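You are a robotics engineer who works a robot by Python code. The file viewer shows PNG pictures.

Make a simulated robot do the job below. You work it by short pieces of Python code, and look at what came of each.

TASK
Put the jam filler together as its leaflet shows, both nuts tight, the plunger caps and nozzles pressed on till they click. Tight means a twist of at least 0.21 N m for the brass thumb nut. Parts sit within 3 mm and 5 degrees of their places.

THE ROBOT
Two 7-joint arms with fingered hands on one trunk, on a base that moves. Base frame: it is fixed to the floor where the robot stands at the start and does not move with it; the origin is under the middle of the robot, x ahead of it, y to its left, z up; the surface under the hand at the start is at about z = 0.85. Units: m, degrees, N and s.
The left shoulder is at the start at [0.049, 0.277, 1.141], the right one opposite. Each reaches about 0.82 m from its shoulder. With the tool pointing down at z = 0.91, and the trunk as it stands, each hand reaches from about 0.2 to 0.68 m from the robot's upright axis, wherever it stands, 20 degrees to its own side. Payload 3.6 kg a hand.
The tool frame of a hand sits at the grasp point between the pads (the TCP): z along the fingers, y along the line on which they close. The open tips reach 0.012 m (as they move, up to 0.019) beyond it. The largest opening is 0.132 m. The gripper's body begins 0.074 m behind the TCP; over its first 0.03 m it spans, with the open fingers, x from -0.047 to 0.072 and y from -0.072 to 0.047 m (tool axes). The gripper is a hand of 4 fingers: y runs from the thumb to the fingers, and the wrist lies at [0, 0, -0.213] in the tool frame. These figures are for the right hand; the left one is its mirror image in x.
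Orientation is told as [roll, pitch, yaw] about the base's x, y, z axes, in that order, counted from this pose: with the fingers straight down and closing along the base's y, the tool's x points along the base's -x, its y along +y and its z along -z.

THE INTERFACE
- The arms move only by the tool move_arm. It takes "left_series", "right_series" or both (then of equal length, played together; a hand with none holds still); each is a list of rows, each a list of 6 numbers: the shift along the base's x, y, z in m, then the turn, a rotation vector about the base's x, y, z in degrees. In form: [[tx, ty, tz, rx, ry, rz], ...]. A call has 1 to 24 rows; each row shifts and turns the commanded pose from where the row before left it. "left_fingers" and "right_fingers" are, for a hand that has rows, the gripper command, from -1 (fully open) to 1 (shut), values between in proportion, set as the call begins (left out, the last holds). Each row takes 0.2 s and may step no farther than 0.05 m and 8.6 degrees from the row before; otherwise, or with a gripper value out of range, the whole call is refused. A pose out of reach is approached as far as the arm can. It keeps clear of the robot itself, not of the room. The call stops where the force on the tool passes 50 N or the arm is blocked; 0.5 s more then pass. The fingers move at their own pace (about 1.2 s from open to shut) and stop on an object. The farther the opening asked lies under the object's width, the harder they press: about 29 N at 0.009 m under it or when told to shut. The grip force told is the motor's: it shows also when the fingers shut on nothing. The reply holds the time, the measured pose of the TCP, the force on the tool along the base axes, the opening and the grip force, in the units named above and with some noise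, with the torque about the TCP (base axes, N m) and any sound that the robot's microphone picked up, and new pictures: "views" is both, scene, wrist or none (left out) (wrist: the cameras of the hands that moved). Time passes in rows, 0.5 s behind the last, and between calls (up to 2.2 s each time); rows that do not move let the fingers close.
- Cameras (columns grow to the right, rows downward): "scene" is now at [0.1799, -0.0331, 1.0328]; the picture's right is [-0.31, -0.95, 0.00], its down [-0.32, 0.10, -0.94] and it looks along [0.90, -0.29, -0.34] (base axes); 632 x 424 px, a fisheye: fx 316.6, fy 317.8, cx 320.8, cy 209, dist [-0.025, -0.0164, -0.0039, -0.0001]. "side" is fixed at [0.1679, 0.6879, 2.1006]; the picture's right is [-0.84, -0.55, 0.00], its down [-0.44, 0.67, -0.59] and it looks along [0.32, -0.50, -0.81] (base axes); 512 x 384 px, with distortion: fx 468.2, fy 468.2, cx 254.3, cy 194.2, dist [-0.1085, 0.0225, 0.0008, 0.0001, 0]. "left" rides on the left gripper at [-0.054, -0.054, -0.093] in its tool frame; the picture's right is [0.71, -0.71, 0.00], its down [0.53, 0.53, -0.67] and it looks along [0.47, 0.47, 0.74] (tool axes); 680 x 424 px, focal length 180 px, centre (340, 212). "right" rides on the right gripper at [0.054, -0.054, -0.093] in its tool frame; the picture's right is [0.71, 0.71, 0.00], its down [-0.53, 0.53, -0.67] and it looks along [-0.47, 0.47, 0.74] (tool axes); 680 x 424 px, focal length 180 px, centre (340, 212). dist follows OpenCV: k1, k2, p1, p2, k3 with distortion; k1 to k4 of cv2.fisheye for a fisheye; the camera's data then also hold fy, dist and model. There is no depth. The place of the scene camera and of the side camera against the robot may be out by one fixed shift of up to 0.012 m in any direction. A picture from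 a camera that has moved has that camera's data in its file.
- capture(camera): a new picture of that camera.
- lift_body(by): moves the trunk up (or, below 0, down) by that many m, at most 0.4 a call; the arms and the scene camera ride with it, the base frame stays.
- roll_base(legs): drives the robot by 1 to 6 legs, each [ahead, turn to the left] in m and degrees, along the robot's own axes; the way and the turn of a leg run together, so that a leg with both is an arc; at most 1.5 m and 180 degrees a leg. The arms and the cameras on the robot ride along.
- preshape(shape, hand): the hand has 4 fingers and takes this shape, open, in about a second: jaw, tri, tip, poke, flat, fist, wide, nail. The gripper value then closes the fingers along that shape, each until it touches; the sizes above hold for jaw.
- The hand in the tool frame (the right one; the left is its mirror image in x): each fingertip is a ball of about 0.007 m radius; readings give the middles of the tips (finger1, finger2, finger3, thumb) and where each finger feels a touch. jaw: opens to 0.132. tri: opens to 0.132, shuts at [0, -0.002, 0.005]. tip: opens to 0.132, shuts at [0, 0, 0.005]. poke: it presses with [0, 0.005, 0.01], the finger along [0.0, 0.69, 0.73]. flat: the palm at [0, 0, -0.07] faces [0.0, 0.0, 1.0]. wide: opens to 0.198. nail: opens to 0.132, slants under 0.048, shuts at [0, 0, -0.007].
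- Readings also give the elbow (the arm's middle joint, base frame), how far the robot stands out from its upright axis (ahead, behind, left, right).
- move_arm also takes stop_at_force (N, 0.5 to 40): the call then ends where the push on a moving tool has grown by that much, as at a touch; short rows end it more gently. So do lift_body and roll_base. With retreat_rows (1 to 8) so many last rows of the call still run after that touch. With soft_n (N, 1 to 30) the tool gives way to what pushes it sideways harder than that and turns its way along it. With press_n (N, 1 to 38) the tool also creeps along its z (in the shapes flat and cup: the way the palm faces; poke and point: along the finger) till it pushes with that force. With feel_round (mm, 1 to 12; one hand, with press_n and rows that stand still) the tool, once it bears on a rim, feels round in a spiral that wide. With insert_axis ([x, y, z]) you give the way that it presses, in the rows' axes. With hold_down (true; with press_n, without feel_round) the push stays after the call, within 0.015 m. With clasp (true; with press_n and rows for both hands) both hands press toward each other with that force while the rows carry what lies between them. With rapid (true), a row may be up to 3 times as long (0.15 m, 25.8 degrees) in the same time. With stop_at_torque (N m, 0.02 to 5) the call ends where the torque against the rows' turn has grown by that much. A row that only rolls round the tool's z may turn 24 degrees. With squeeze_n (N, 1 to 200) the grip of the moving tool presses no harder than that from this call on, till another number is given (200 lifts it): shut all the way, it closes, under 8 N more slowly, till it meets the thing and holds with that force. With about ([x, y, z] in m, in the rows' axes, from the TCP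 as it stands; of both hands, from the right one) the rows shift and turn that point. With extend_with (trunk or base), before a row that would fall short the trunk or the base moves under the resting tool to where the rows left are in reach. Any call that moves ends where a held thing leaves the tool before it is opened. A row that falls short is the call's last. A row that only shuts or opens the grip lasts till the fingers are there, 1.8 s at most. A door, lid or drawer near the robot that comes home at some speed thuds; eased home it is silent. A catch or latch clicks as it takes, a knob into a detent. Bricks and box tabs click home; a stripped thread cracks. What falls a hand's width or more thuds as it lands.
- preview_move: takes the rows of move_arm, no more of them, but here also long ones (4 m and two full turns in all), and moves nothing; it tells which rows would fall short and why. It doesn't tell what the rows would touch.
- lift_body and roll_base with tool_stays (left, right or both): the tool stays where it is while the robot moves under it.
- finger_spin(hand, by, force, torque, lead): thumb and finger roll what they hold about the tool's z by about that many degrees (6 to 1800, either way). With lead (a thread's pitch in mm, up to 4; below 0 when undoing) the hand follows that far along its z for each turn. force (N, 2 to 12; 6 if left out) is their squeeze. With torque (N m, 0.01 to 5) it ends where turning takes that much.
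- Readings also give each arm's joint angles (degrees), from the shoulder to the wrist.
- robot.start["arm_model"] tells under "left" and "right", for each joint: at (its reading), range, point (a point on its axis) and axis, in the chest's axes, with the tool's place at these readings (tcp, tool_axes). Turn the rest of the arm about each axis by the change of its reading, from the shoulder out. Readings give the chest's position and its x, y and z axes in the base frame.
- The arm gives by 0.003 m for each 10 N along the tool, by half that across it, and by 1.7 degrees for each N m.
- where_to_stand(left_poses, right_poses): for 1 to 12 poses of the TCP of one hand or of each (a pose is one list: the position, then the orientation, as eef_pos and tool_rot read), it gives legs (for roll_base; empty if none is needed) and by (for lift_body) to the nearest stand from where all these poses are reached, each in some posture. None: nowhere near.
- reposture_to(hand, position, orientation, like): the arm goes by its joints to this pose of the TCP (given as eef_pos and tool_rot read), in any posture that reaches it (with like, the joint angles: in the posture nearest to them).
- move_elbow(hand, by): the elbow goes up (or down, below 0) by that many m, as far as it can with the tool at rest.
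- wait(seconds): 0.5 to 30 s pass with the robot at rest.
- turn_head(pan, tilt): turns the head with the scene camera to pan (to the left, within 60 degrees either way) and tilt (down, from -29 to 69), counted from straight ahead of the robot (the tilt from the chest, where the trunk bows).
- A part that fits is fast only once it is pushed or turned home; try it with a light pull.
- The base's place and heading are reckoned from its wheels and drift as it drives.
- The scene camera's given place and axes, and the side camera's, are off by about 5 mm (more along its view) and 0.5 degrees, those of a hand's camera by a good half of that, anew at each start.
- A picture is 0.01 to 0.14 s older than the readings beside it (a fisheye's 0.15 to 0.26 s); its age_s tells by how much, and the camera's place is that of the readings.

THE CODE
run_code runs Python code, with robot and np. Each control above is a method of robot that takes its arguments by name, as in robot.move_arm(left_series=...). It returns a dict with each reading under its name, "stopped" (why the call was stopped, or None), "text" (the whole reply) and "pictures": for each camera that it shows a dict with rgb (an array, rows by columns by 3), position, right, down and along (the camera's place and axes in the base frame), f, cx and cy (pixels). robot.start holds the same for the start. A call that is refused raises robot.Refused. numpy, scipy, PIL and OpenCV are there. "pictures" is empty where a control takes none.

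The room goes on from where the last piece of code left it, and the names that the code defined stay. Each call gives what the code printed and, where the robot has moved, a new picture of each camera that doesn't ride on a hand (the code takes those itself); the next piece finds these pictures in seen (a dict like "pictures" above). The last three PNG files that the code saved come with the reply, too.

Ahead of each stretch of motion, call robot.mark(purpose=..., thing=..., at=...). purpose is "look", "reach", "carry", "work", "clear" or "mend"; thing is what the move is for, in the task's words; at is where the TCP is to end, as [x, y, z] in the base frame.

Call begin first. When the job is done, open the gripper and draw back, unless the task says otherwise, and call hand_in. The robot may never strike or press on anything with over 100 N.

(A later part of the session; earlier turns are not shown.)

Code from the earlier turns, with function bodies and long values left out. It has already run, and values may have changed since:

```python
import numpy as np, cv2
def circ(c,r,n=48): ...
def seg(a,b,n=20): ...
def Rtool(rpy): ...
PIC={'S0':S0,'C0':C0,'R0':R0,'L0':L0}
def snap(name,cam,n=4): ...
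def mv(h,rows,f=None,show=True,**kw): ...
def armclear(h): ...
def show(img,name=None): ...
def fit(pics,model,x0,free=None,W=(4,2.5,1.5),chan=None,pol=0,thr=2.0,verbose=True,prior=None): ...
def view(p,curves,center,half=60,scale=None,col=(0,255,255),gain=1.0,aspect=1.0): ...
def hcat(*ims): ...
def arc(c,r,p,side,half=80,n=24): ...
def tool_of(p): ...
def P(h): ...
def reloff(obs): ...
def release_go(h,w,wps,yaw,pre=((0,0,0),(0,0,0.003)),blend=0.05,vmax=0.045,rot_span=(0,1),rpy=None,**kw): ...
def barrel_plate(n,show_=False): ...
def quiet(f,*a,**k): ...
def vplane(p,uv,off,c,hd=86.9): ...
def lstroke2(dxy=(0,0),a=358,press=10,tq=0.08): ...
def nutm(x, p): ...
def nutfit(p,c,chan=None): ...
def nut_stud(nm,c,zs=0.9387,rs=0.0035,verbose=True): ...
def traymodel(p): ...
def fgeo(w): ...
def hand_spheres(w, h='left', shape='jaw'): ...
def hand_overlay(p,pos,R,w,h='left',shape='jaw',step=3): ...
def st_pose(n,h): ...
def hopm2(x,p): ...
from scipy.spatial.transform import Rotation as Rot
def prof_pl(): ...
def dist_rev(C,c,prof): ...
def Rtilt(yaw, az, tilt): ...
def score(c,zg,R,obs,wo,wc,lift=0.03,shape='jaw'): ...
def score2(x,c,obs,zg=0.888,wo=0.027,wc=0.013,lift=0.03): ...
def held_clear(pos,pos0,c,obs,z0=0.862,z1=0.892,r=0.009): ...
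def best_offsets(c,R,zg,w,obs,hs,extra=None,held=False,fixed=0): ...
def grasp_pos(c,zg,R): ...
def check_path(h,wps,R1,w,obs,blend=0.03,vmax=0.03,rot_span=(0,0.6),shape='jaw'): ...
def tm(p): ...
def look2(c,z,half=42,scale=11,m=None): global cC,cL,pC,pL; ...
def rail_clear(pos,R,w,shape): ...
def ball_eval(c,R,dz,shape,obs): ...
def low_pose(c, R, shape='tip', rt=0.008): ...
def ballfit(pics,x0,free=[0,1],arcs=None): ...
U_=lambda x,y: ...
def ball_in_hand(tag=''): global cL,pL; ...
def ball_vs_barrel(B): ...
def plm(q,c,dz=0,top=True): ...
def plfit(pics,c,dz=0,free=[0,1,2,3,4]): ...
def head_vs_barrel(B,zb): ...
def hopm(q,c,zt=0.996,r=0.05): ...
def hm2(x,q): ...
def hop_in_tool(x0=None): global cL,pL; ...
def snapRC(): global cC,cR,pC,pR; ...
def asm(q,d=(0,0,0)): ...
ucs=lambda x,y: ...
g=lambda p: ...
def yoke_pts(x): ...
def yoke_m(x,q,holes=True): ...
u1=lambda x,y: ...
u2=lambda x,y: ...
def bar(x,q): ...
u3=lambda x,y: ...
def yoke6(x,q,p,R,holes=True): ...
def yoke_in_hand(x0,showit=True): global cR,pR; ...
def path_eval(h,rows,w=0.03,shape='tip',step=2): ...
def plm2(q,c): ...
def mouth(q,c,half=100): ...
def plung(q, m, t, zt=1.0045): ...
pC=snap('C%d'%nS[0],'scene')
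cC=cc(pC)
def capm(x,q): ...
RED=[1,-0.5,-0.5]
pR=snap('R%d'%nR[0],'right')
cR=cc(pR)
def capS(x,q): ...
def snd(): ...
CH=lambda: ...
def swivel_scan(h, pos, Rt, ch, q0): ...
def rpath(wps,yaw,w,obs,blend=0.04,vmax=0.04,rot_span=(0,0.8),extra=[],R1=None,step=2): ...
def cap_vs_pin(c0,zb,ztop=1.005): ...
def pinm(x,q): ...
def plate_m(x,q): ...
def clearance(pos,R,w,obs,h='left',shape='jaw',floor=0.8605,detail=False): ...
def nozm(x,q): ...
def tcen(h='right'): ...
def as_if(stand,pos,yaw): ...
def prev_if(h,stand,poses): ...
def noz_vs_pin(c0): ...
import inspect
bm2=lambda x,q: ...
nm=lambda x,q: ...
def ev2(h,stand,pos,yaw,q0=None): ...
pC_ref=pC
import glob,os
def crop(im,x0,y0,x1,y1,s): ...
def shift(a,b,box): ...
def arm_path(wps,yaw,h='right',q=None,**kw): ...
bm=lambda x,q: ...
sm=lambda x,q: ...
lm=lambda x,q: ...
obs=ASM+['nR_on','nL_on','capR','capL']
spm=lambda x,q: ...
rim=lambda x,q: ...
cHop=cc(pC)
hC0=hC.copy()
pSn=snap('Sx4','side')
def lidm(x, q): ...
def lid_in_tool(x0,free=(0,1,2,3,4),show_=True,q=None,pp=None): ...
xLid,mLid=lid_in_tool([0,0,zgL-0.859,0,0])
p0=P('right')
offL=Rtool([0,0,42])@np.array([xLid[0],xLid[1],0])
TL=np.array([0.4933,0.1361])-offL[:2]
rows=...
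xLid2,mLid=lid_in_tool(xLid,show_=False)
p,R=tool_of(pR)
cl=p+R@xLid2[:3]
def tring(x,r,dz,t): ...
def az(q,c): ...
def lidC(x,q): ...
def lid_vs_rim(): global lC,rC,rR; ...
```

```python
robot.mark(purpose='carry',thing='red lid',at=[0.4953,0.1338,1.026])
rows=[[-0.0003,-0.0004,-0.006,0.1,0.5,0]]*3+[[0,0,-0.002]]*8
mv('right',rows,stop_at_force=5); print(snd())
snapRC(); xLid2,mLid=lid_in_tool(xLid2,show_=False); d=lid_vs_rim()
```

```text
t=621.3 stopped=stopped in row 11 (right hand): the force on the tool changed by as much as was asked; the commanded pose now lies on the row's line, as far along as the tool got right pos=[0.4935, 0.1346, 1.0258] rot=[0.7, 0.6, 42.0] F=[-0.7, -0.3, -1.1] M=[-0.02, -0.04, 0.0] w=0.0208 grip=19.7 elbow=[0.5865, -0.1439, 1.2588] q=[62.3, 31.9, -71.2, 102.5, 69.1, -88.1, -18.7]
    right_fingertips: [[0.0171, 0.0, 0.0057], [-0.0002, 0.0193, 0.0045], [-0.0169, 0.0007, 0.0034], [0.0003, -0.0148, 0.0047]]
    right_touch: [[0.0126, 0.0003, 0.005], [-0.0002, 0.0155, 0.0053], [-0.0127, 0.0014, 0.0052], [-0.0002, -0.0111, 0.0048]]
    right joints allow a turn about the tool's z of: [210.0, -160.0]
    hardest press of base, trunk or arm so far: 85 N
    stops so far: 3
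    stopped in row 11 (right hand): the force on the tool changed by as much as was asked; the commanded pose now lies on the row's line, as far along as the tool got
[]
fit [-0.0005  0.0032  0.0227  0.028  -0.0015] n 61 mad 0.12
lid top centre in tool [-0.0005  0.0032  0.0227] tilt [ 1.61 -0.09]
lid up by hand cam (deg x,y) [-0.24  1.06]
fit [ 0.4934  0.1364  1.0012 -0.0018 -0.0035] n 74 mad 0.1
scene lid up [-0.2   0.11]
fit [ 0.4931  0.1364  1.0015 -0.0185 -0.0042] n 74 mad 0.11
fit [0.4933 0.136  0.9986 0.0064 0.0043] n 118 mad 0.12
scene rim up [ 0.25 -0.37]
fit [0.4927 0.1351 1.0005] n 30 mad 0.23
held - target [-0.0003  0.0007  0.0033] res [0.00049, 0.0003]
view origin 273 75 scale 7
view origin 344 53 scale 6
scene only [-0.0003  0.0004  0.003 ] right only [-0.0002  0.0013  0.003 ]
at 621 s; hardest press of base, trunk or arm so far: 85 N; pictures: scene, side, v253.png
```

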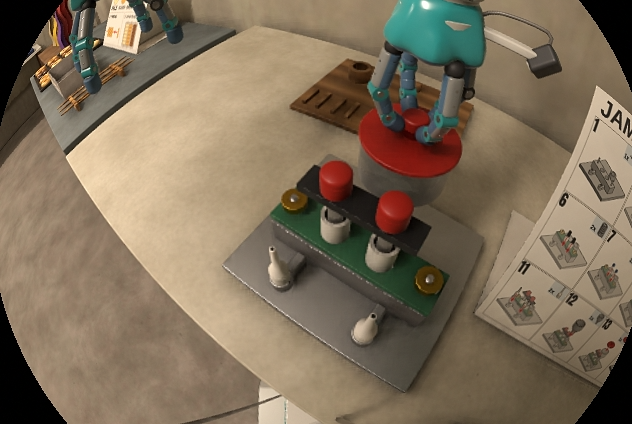

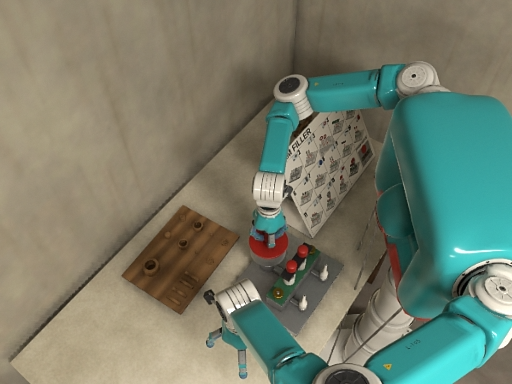

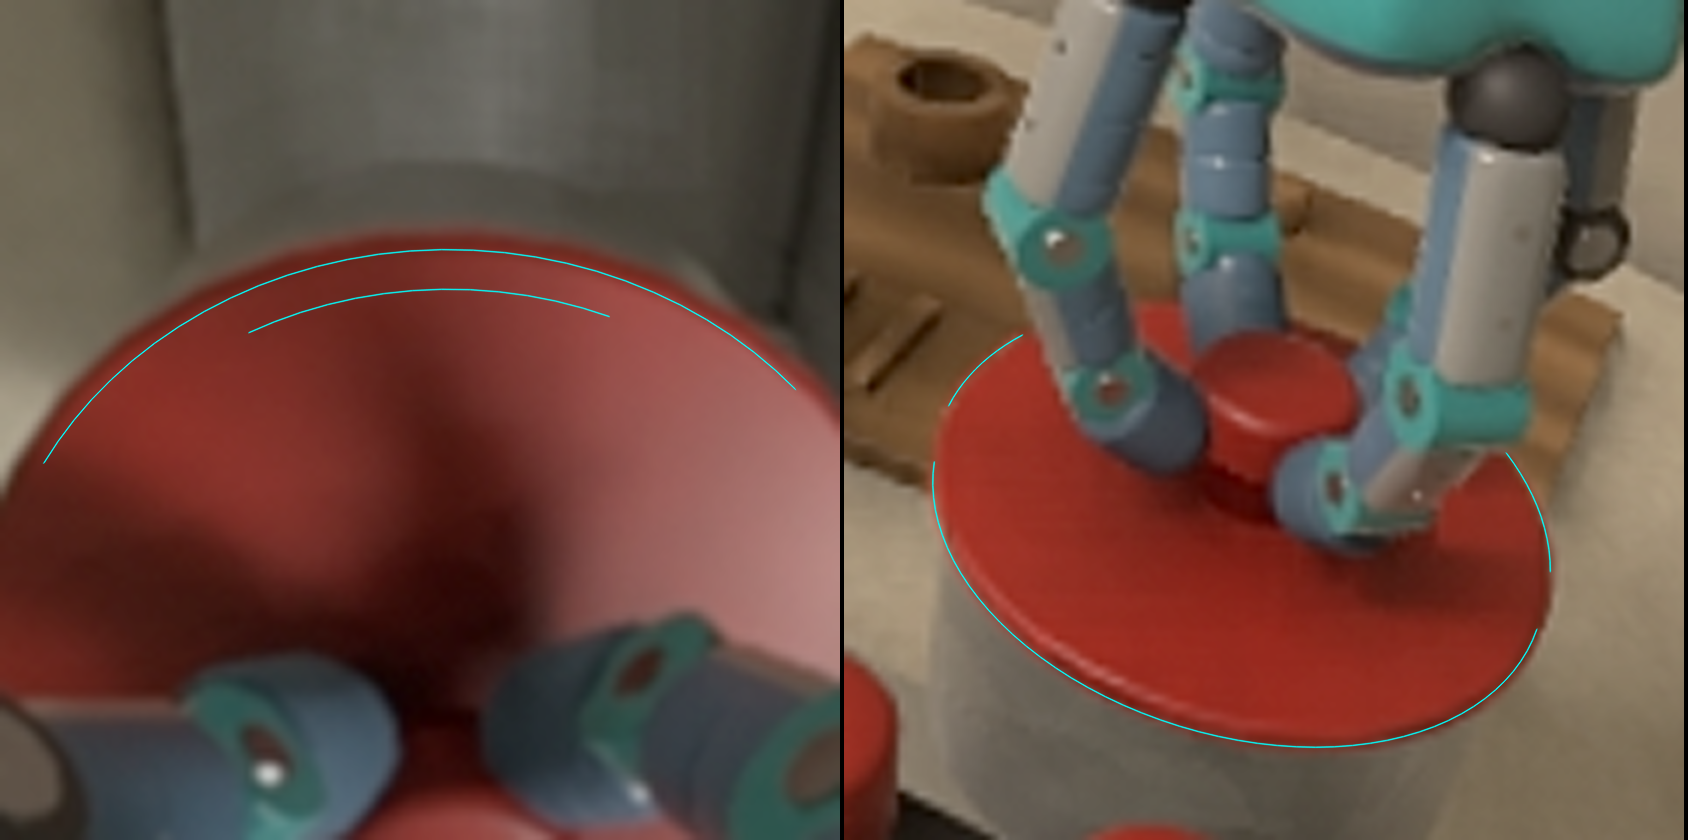

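```python
robot.mark(purpose='work',thing='red lid',at=[0.4935,0.1346,1.024])
mv('right',[[0,0,-0.001]]*6,stop_at_force=11); print(snd())
snapRC(); xLid2,mLid=lid_in_tool(xLid2,show_=False)
lC=fit([cC],lidC,lC,W=(3,2,1.5),chan=RED,thr=2); print(lC[:3]-hC0,np.degrees(lC[3:]))
```

```text
t=623.3 stopped=stopped in row 6 (right hand): the force on the tool changed by as much as was asked; the commanded pose now lies on the row's line, as far along as the tool got right pos=[0.4935, 0.1346, 1.0256] rot=[0.7, 0.6, 42.0] F=[-1.3, 0.6, 1.8] M=[-0.03, -0.01, 0.02] w=0.0208 grip=19.7 elbow=[0.5865, -0.1439, 1.2588] q=[62.2, 31.9, -71.2, 102.5, 69.0, -88.1, -18.7]
    right_fingertips: [[0.0171, 0.0, 0.0057], [-0.0002, 0.0193, 0.0045], [-0.0169, 0.0007, 0.0034], [0.0003, -0.0148, 0.0047]]
    right_touch: [[0.013, -0.0007, 0.005], [0.0002, 0.0161, 0.0055], [-0.0133, 0.0009, 0.0047], [0.0003, -0.0111, 0.0056]]
    right joints allow a turn about the tool's z of: [210.0, -160.0]
    hardest press of base, trunk or arm so far: 85 N
    stops so far: 3
    stopped in row 6 (right hand): the force on the tool changed by as much as was asked; the commanded pose now lies on the row's line, as far along as the tool got
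[]
fit [-0.0005  0.0032  0.0222  0.0295  0.0015] n 61 mad 0.13
lid top centre in tool [-0.0005  0.0032  0.0222] tilt [1.69 0.09]
fit [ 0.4936  0.1359  1.0012 -0.0039 -0.0009] n 74 mad 0.1
[ 0.0002 -0.0001  0.0027] [-0.2241 -0.0513]
at 623 s; hardest press of base, trunk or arm so far: 85 N; pictures: scene, side
```

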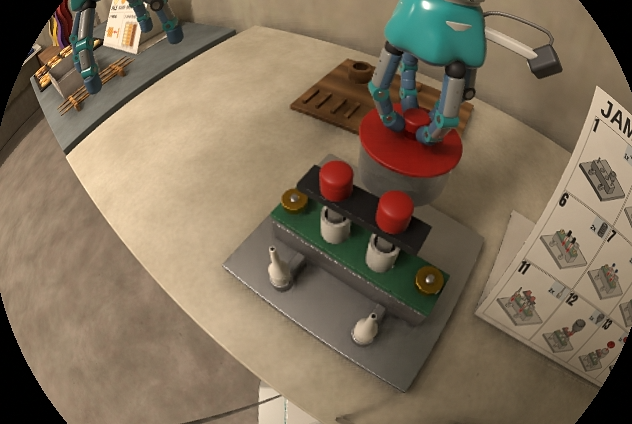

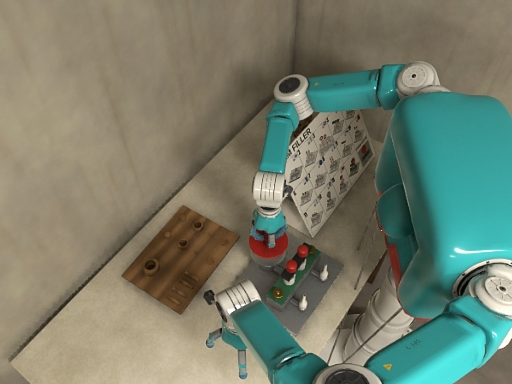

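```python
p0=P('right')
rows=rpath([[p0[0],p0[1],1.09],[0.50,0.12,1.17]],42,0.06,obs,blend=0.03,vmax=0.04,step=2)
robot.mark(purpose='clear',thing='red lid',at=[0.50,0.12,1.17])
release_go('right',0.07,[[p0[0],p0[1],1.09],[0.50,0.12,1.17]],42,pre=((0,0,0),(0,0,0),(0,0,0.003)),blend=0.03,vmax=0.04); print(snd(),armclear('right'))
snapRC()
lC=fit([cC],lambda x,q:[tring(x,0.0529,-0.0035,az(q,x)+np.radians(np.linspace(-80,80,50))),tring(x,0.0529,0,az(q,x)+np.radians(np.linspace(95,265,40)))],lC,W=(3,2,1.5),chan=RED,thr=2); print(lC[:3]-hC0,np.degrees(lC[3:]))
show(view(cC,[],[0.41,0.14,0.93],half=165,scale=4.5,gain=1.25))
show(crop(pR['rgb'],180,0,560,300,3))
```

```text
i x y z err leaf body wall handleaf obst q4 q2 elbow
[0.0, 0.495, 0.134, 1.038, 0.0, 0.089, 0.173, 0.402, 0.101, 0.038, 103.0, 32.0, 0.59, -0.14, 1.26]
[2.0, 0.495, 0.132, 1.098, 0.0, 0.122, 0.17, 0.403, 0.122, 0.067, 107.0, 34.0, 0.6, -0.14, 1.3]
[4.0, 0.499, 0.122, 1.158, 0.0, 0.154, 0.171, 0.403, 0.132, 0.126, 110.0, 37.0, 0.6, -0.14, 1.33]
[5.0, 0.5, 0.12, 1.17, 0.0, 0.159, 0.171, 0.403, 0.135, 0.143, 111.0, 38.0, 0.61, -0.15, 1.33]
min obst 0.038 max q4 111
6 every row is in reach
t=626.6 stopped=None right pos=[0.4994, 0.1188, 1.1709] rot=[0.3, 0.2, 42.0] F=[-0.8, -0.4, 0.0] M=[0.04, -0.03, -0.02] w=0.0697 grip=0.0 elbow=[0.6096, -0.1468, 1.34] q=[74.7, 39.0, -61.3, 111.3, 86.1, -98.8, -13.9]
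    right_fingertips: [[0.0419, 0.0004, 0.0048], [0.0002, 0.0419, 0.0055], [-0.0415, -0.0004, 0.0045], [-0.0001, -0.0411, 0.0046]]
    right joints allow a turn about the tool's z of: [180.0, -150.0]
    hardest press of base, trunk or arm so far: 85 N
    stops so far: 3
[] [0.159 0.17  0.404]
fit [ 0.4938  0.1366  1.0031 -0.0053 -0.0025] n 90 mad 0.1
[0.0004 0.0006 0.0046] [-0.305  -0.1447]
view origin 197 67 scale 4.5
at 627 s; hardest press of base, trunk or arm so far: 85 N; pictures: scene, side, v254.png, v255.png
```

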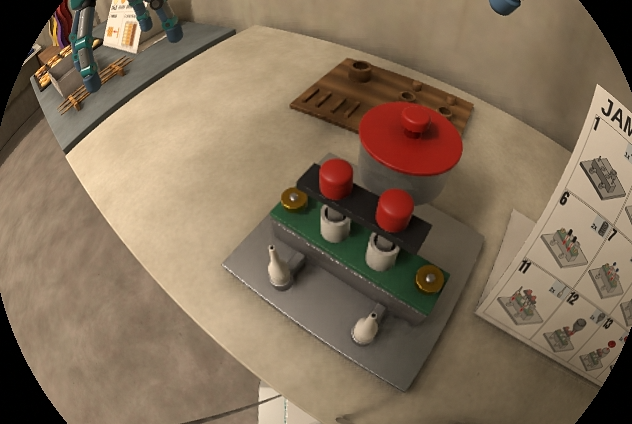

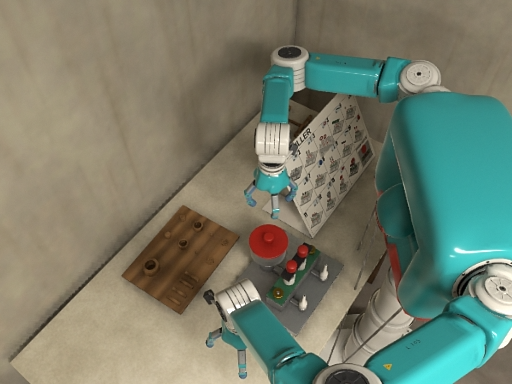

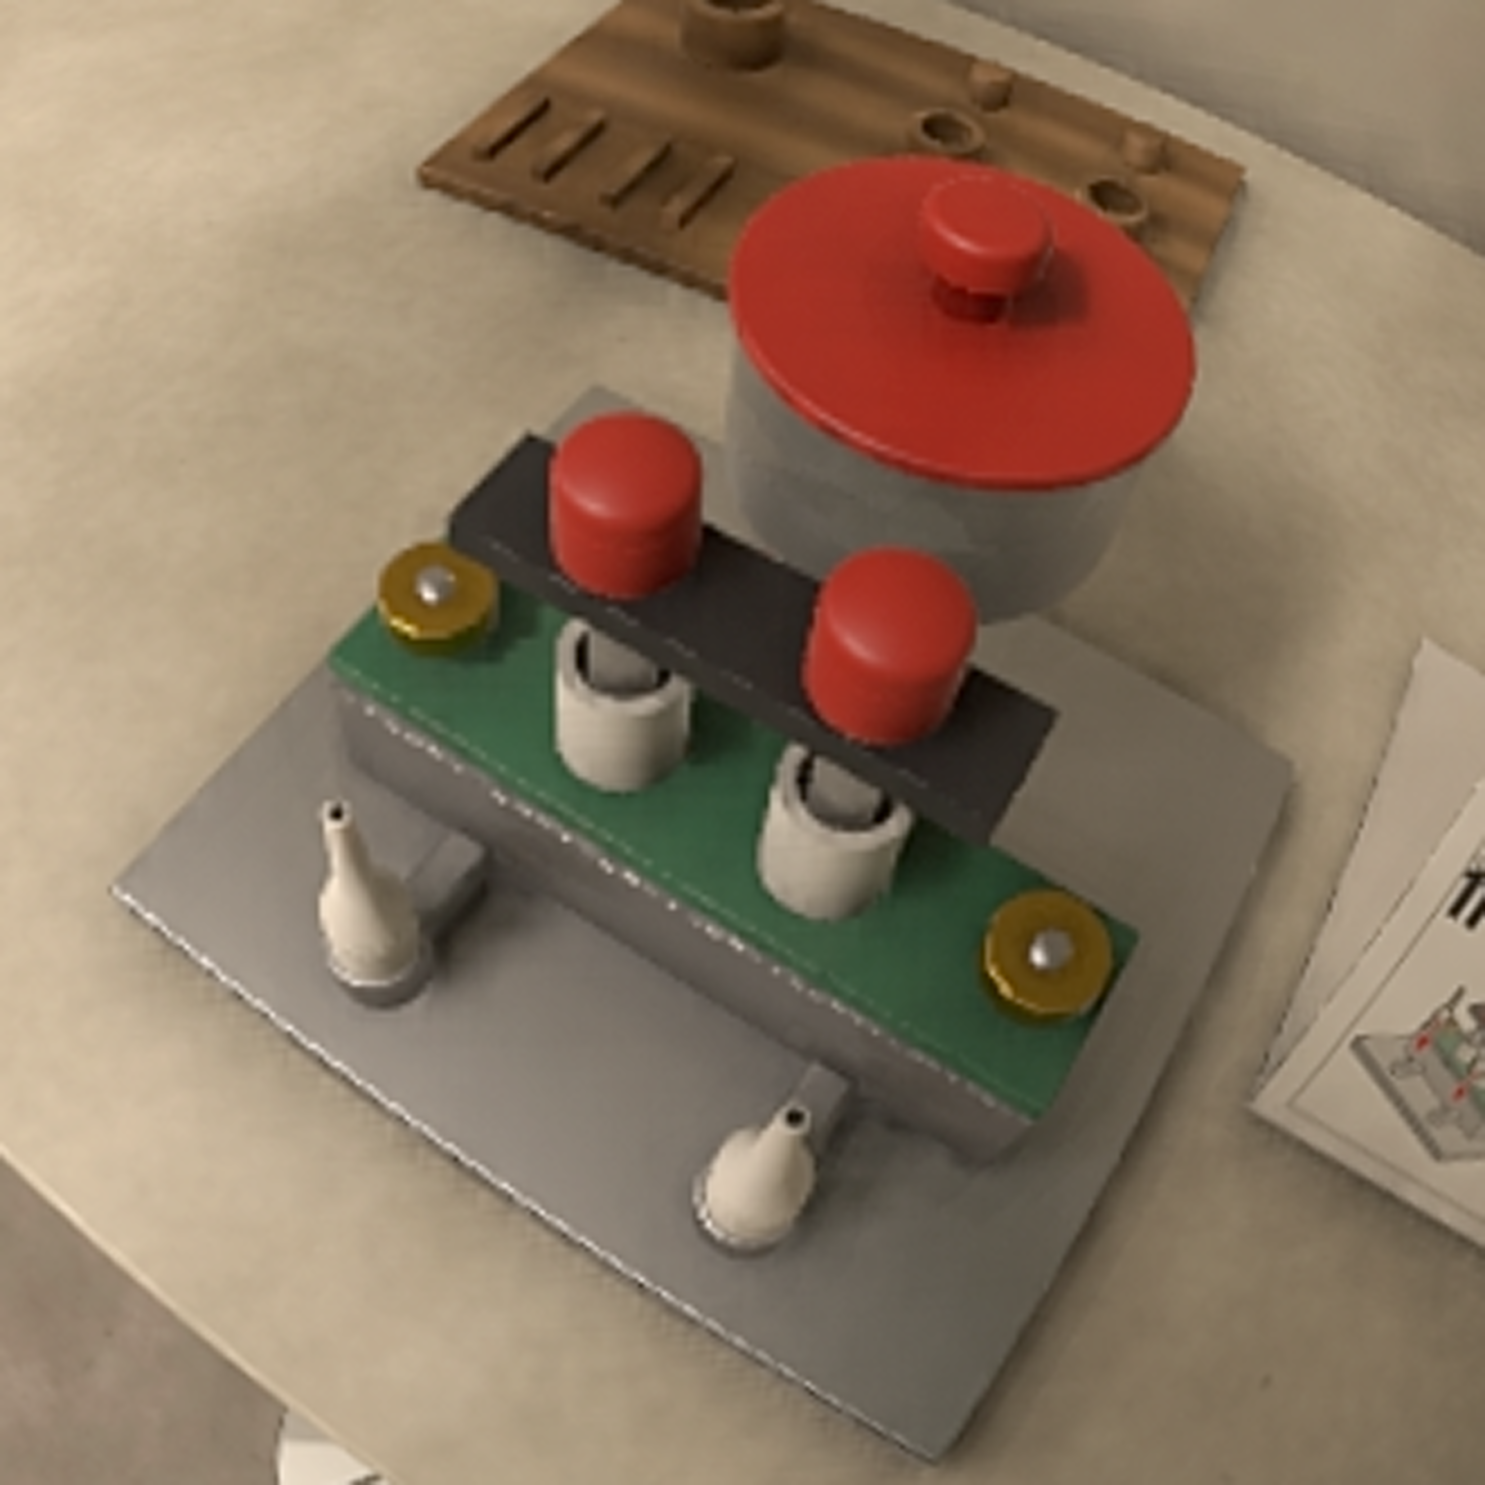

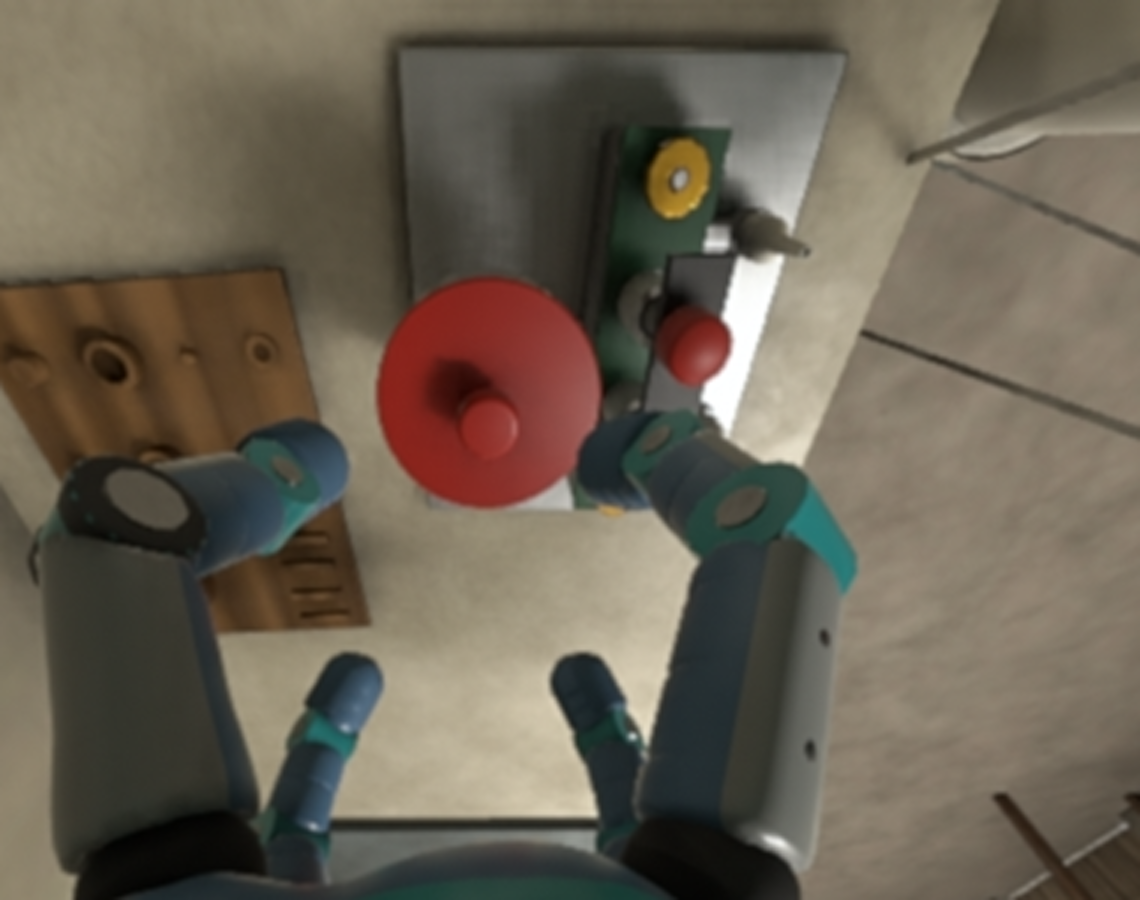

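```python
names=[k for k in PIC if PIC[k]['cam']=='scene'][-3:]; print(names)
prev=PIC[names[-2]]
for lab,b in [('lid edge',(385,155,450,178)),('hopper low',(405,180,445,205)),('nutR',(410,262,450,298)),('nutL',(276,185,310,216)),('capR',(372,186,418,236)),('nozL',(260,240,300,295)),('tray',(290,85,355,125))]:
    print(lab,shift(prev['rgb'],pC['rgb'],b))
# nozzle axes: base and tip
from scipy.optimize import least_squares
def nz(x,q):
    c=np.array([x[0],x[1],0.879]); u=np.array([x[2],x[3],1.0]); d=np.array(q['position'])[:2]-c[:2]; d/=np.linalg.norm(d); n=np.array([-d[1],d[0],0]); C=lambda z:c+u*z
    return [seg(C(0.004)+s*n*0.0107,C(0.019)+s*n*0.0107,6) for s in (1,-1)]+[seg(C(0.036)+s*n*0.0044,C(0.060)+s*n*0.0032,10) for s in (1,-1)]+[circ(C(0.067),0.0016,12),arc(C(0.021),0.0107,q,-1,100,40)[:10],arc(C(0.021),0.0107,q,-1,100,40)[-10:]]
ims=[]
for c0 in ([0.3335,0.0905],[0.340,0.2008]):
    x=fit([cC],nz,[*c0,0,0],W=(3,2,1.2),thr=1.5,prior=0.02); print('tilt deg',np.degrees(x[2:]).round(1))
    ims.append(view(cC,nz(x,cC),[*c0,0.91],half=35,scale=10,gain=1.3))
show(hcat(*ims))
S=pSn['rgb']; pSf=snap('Sf','side')
for k in ['S0','Sx2']:
    print(k,[shift(PIC[k]['rgb'],pSf['rgb'],b) for b in [(283,176,304,205),(305,205,325,235)]])
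```

```text
['C142', 'C143', 'C144']
lid edge (0.355, array([-6.53, 17.96]))
hopper low (0.978, array([ 0.48, -1.18]))
nutR (0.976, array([ 0.31, -1.06]))
nutL (0.984, array([-0.38, -1.27]))
capR (0.99, array([ 0.02, -1.45]))
nozL (0.986, array([-0.44, -1.  ]))
tray (0.994, array([-0.14, -0.91]))
fit [ 0.3344  0.0898 -0.0034 -0.0054] n 69 mad 0.21
tilt deg [-0.2 -0.3]
view origin 331 289 scale 10
fit [ 0.34    0.2012  0.0062 -0.0017] n 69 mad 0.23
tilt deg [ 0.4 -0.1]
view origin 241 229 scale 10
S0 [(0.707, array([-0.52, -0.35])), (0.936, array([-0.59, -0.3 ]))]
Sx2 [(0.62, array([ 0.12, -0.19])), (0.835, array([ 0.17, -0.07]))]
at 627 s; hardest press of base, trunk or arm so far: 85 N; pictures: v256.png
```

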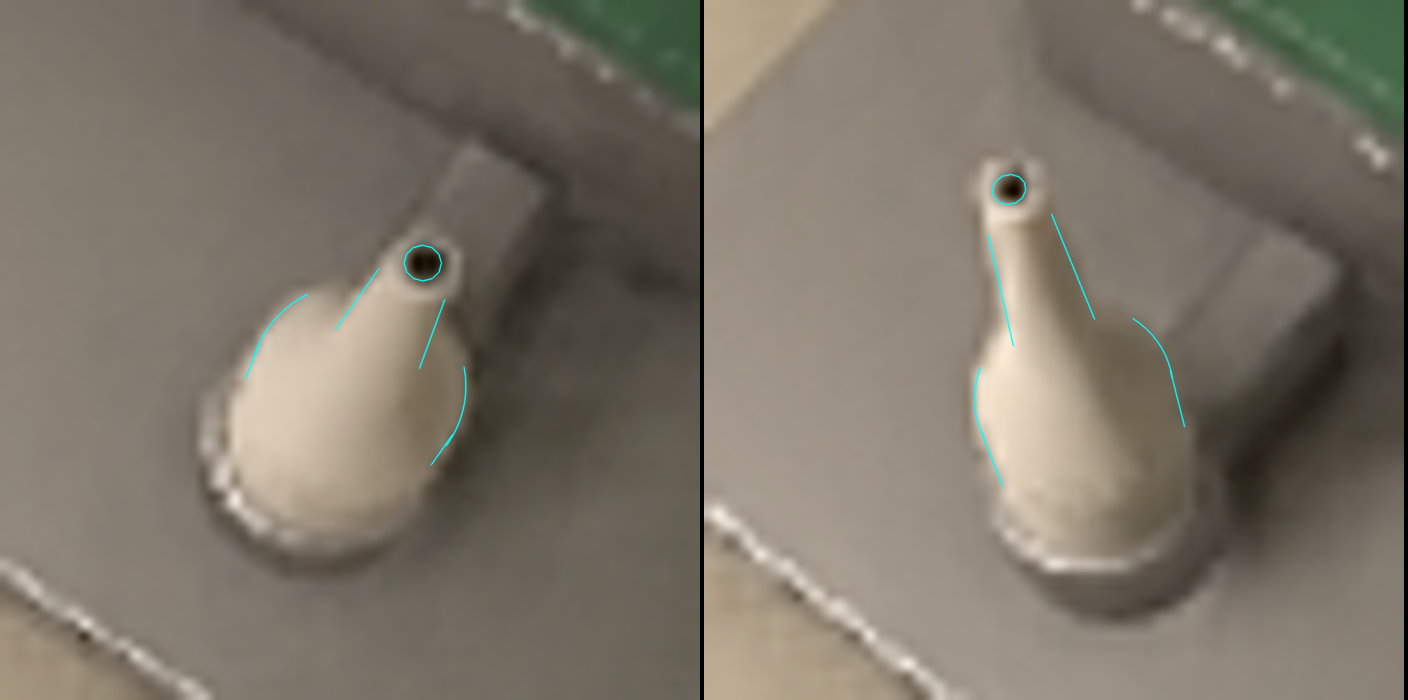

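```python
fs=sorted(glob.glob('*.png'),key=os.path.getmtime); print([f for f in fs if not f.startswith('v')])
ks=[k for k in PIC if PIC[k]['cam']=='scene']; print([(k,PIC[k]['state']['clock']) for k in ks[:10]])
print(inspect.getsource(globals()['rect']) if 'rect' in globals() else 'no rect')
show(crop(pC_ref['rgb'],420,160,632,330,7))
```

```text
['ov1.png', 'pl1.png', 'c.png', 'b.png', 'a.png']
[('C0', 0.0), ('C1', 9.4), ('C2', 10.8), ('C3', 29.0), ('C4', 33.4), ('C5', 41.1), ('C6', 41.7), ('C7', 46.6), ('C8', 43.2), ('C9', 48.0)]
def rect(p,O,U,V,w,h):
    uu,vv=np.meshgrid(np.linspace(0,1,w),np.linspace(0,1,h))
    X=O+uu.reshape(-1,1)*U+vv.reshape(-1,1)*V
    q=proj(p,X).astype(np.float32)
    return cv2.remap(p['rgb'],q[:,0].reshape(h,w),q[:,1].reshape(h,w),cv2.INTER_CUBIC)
at 627 s; hardest press of base, trunk or arm so far: 85 N; pictures: v257.png
```

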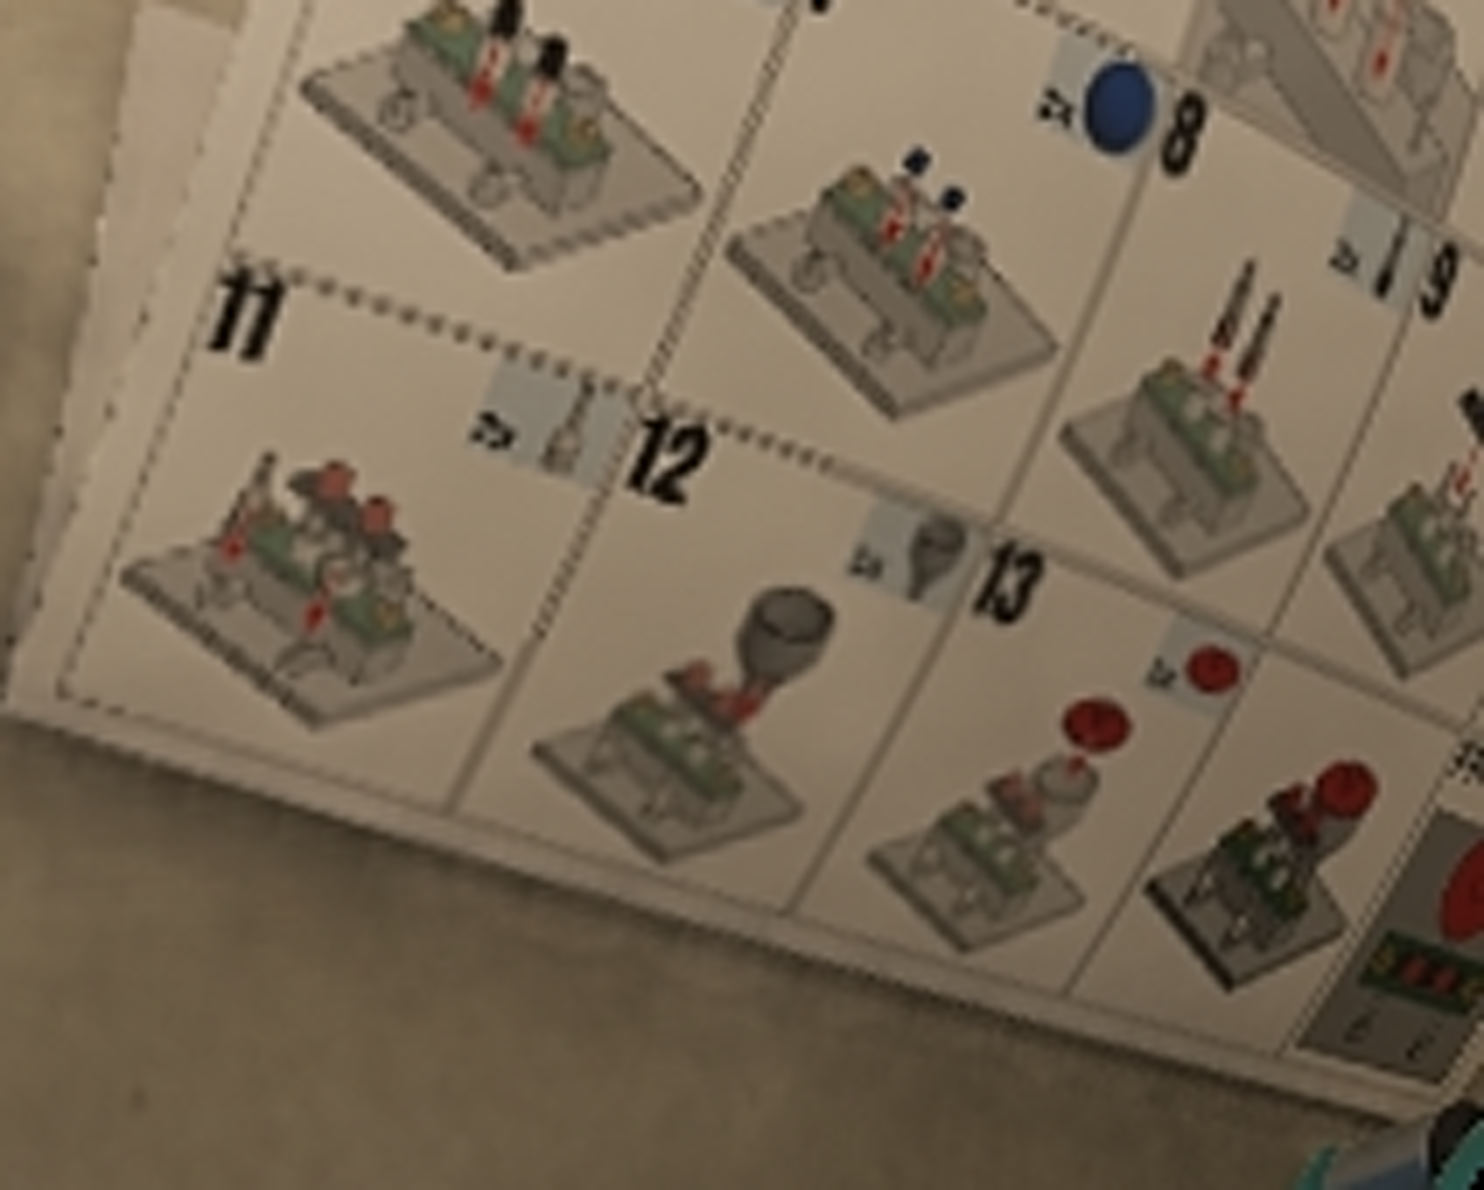

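Request:
hand_in()

```text
Handed in.
```

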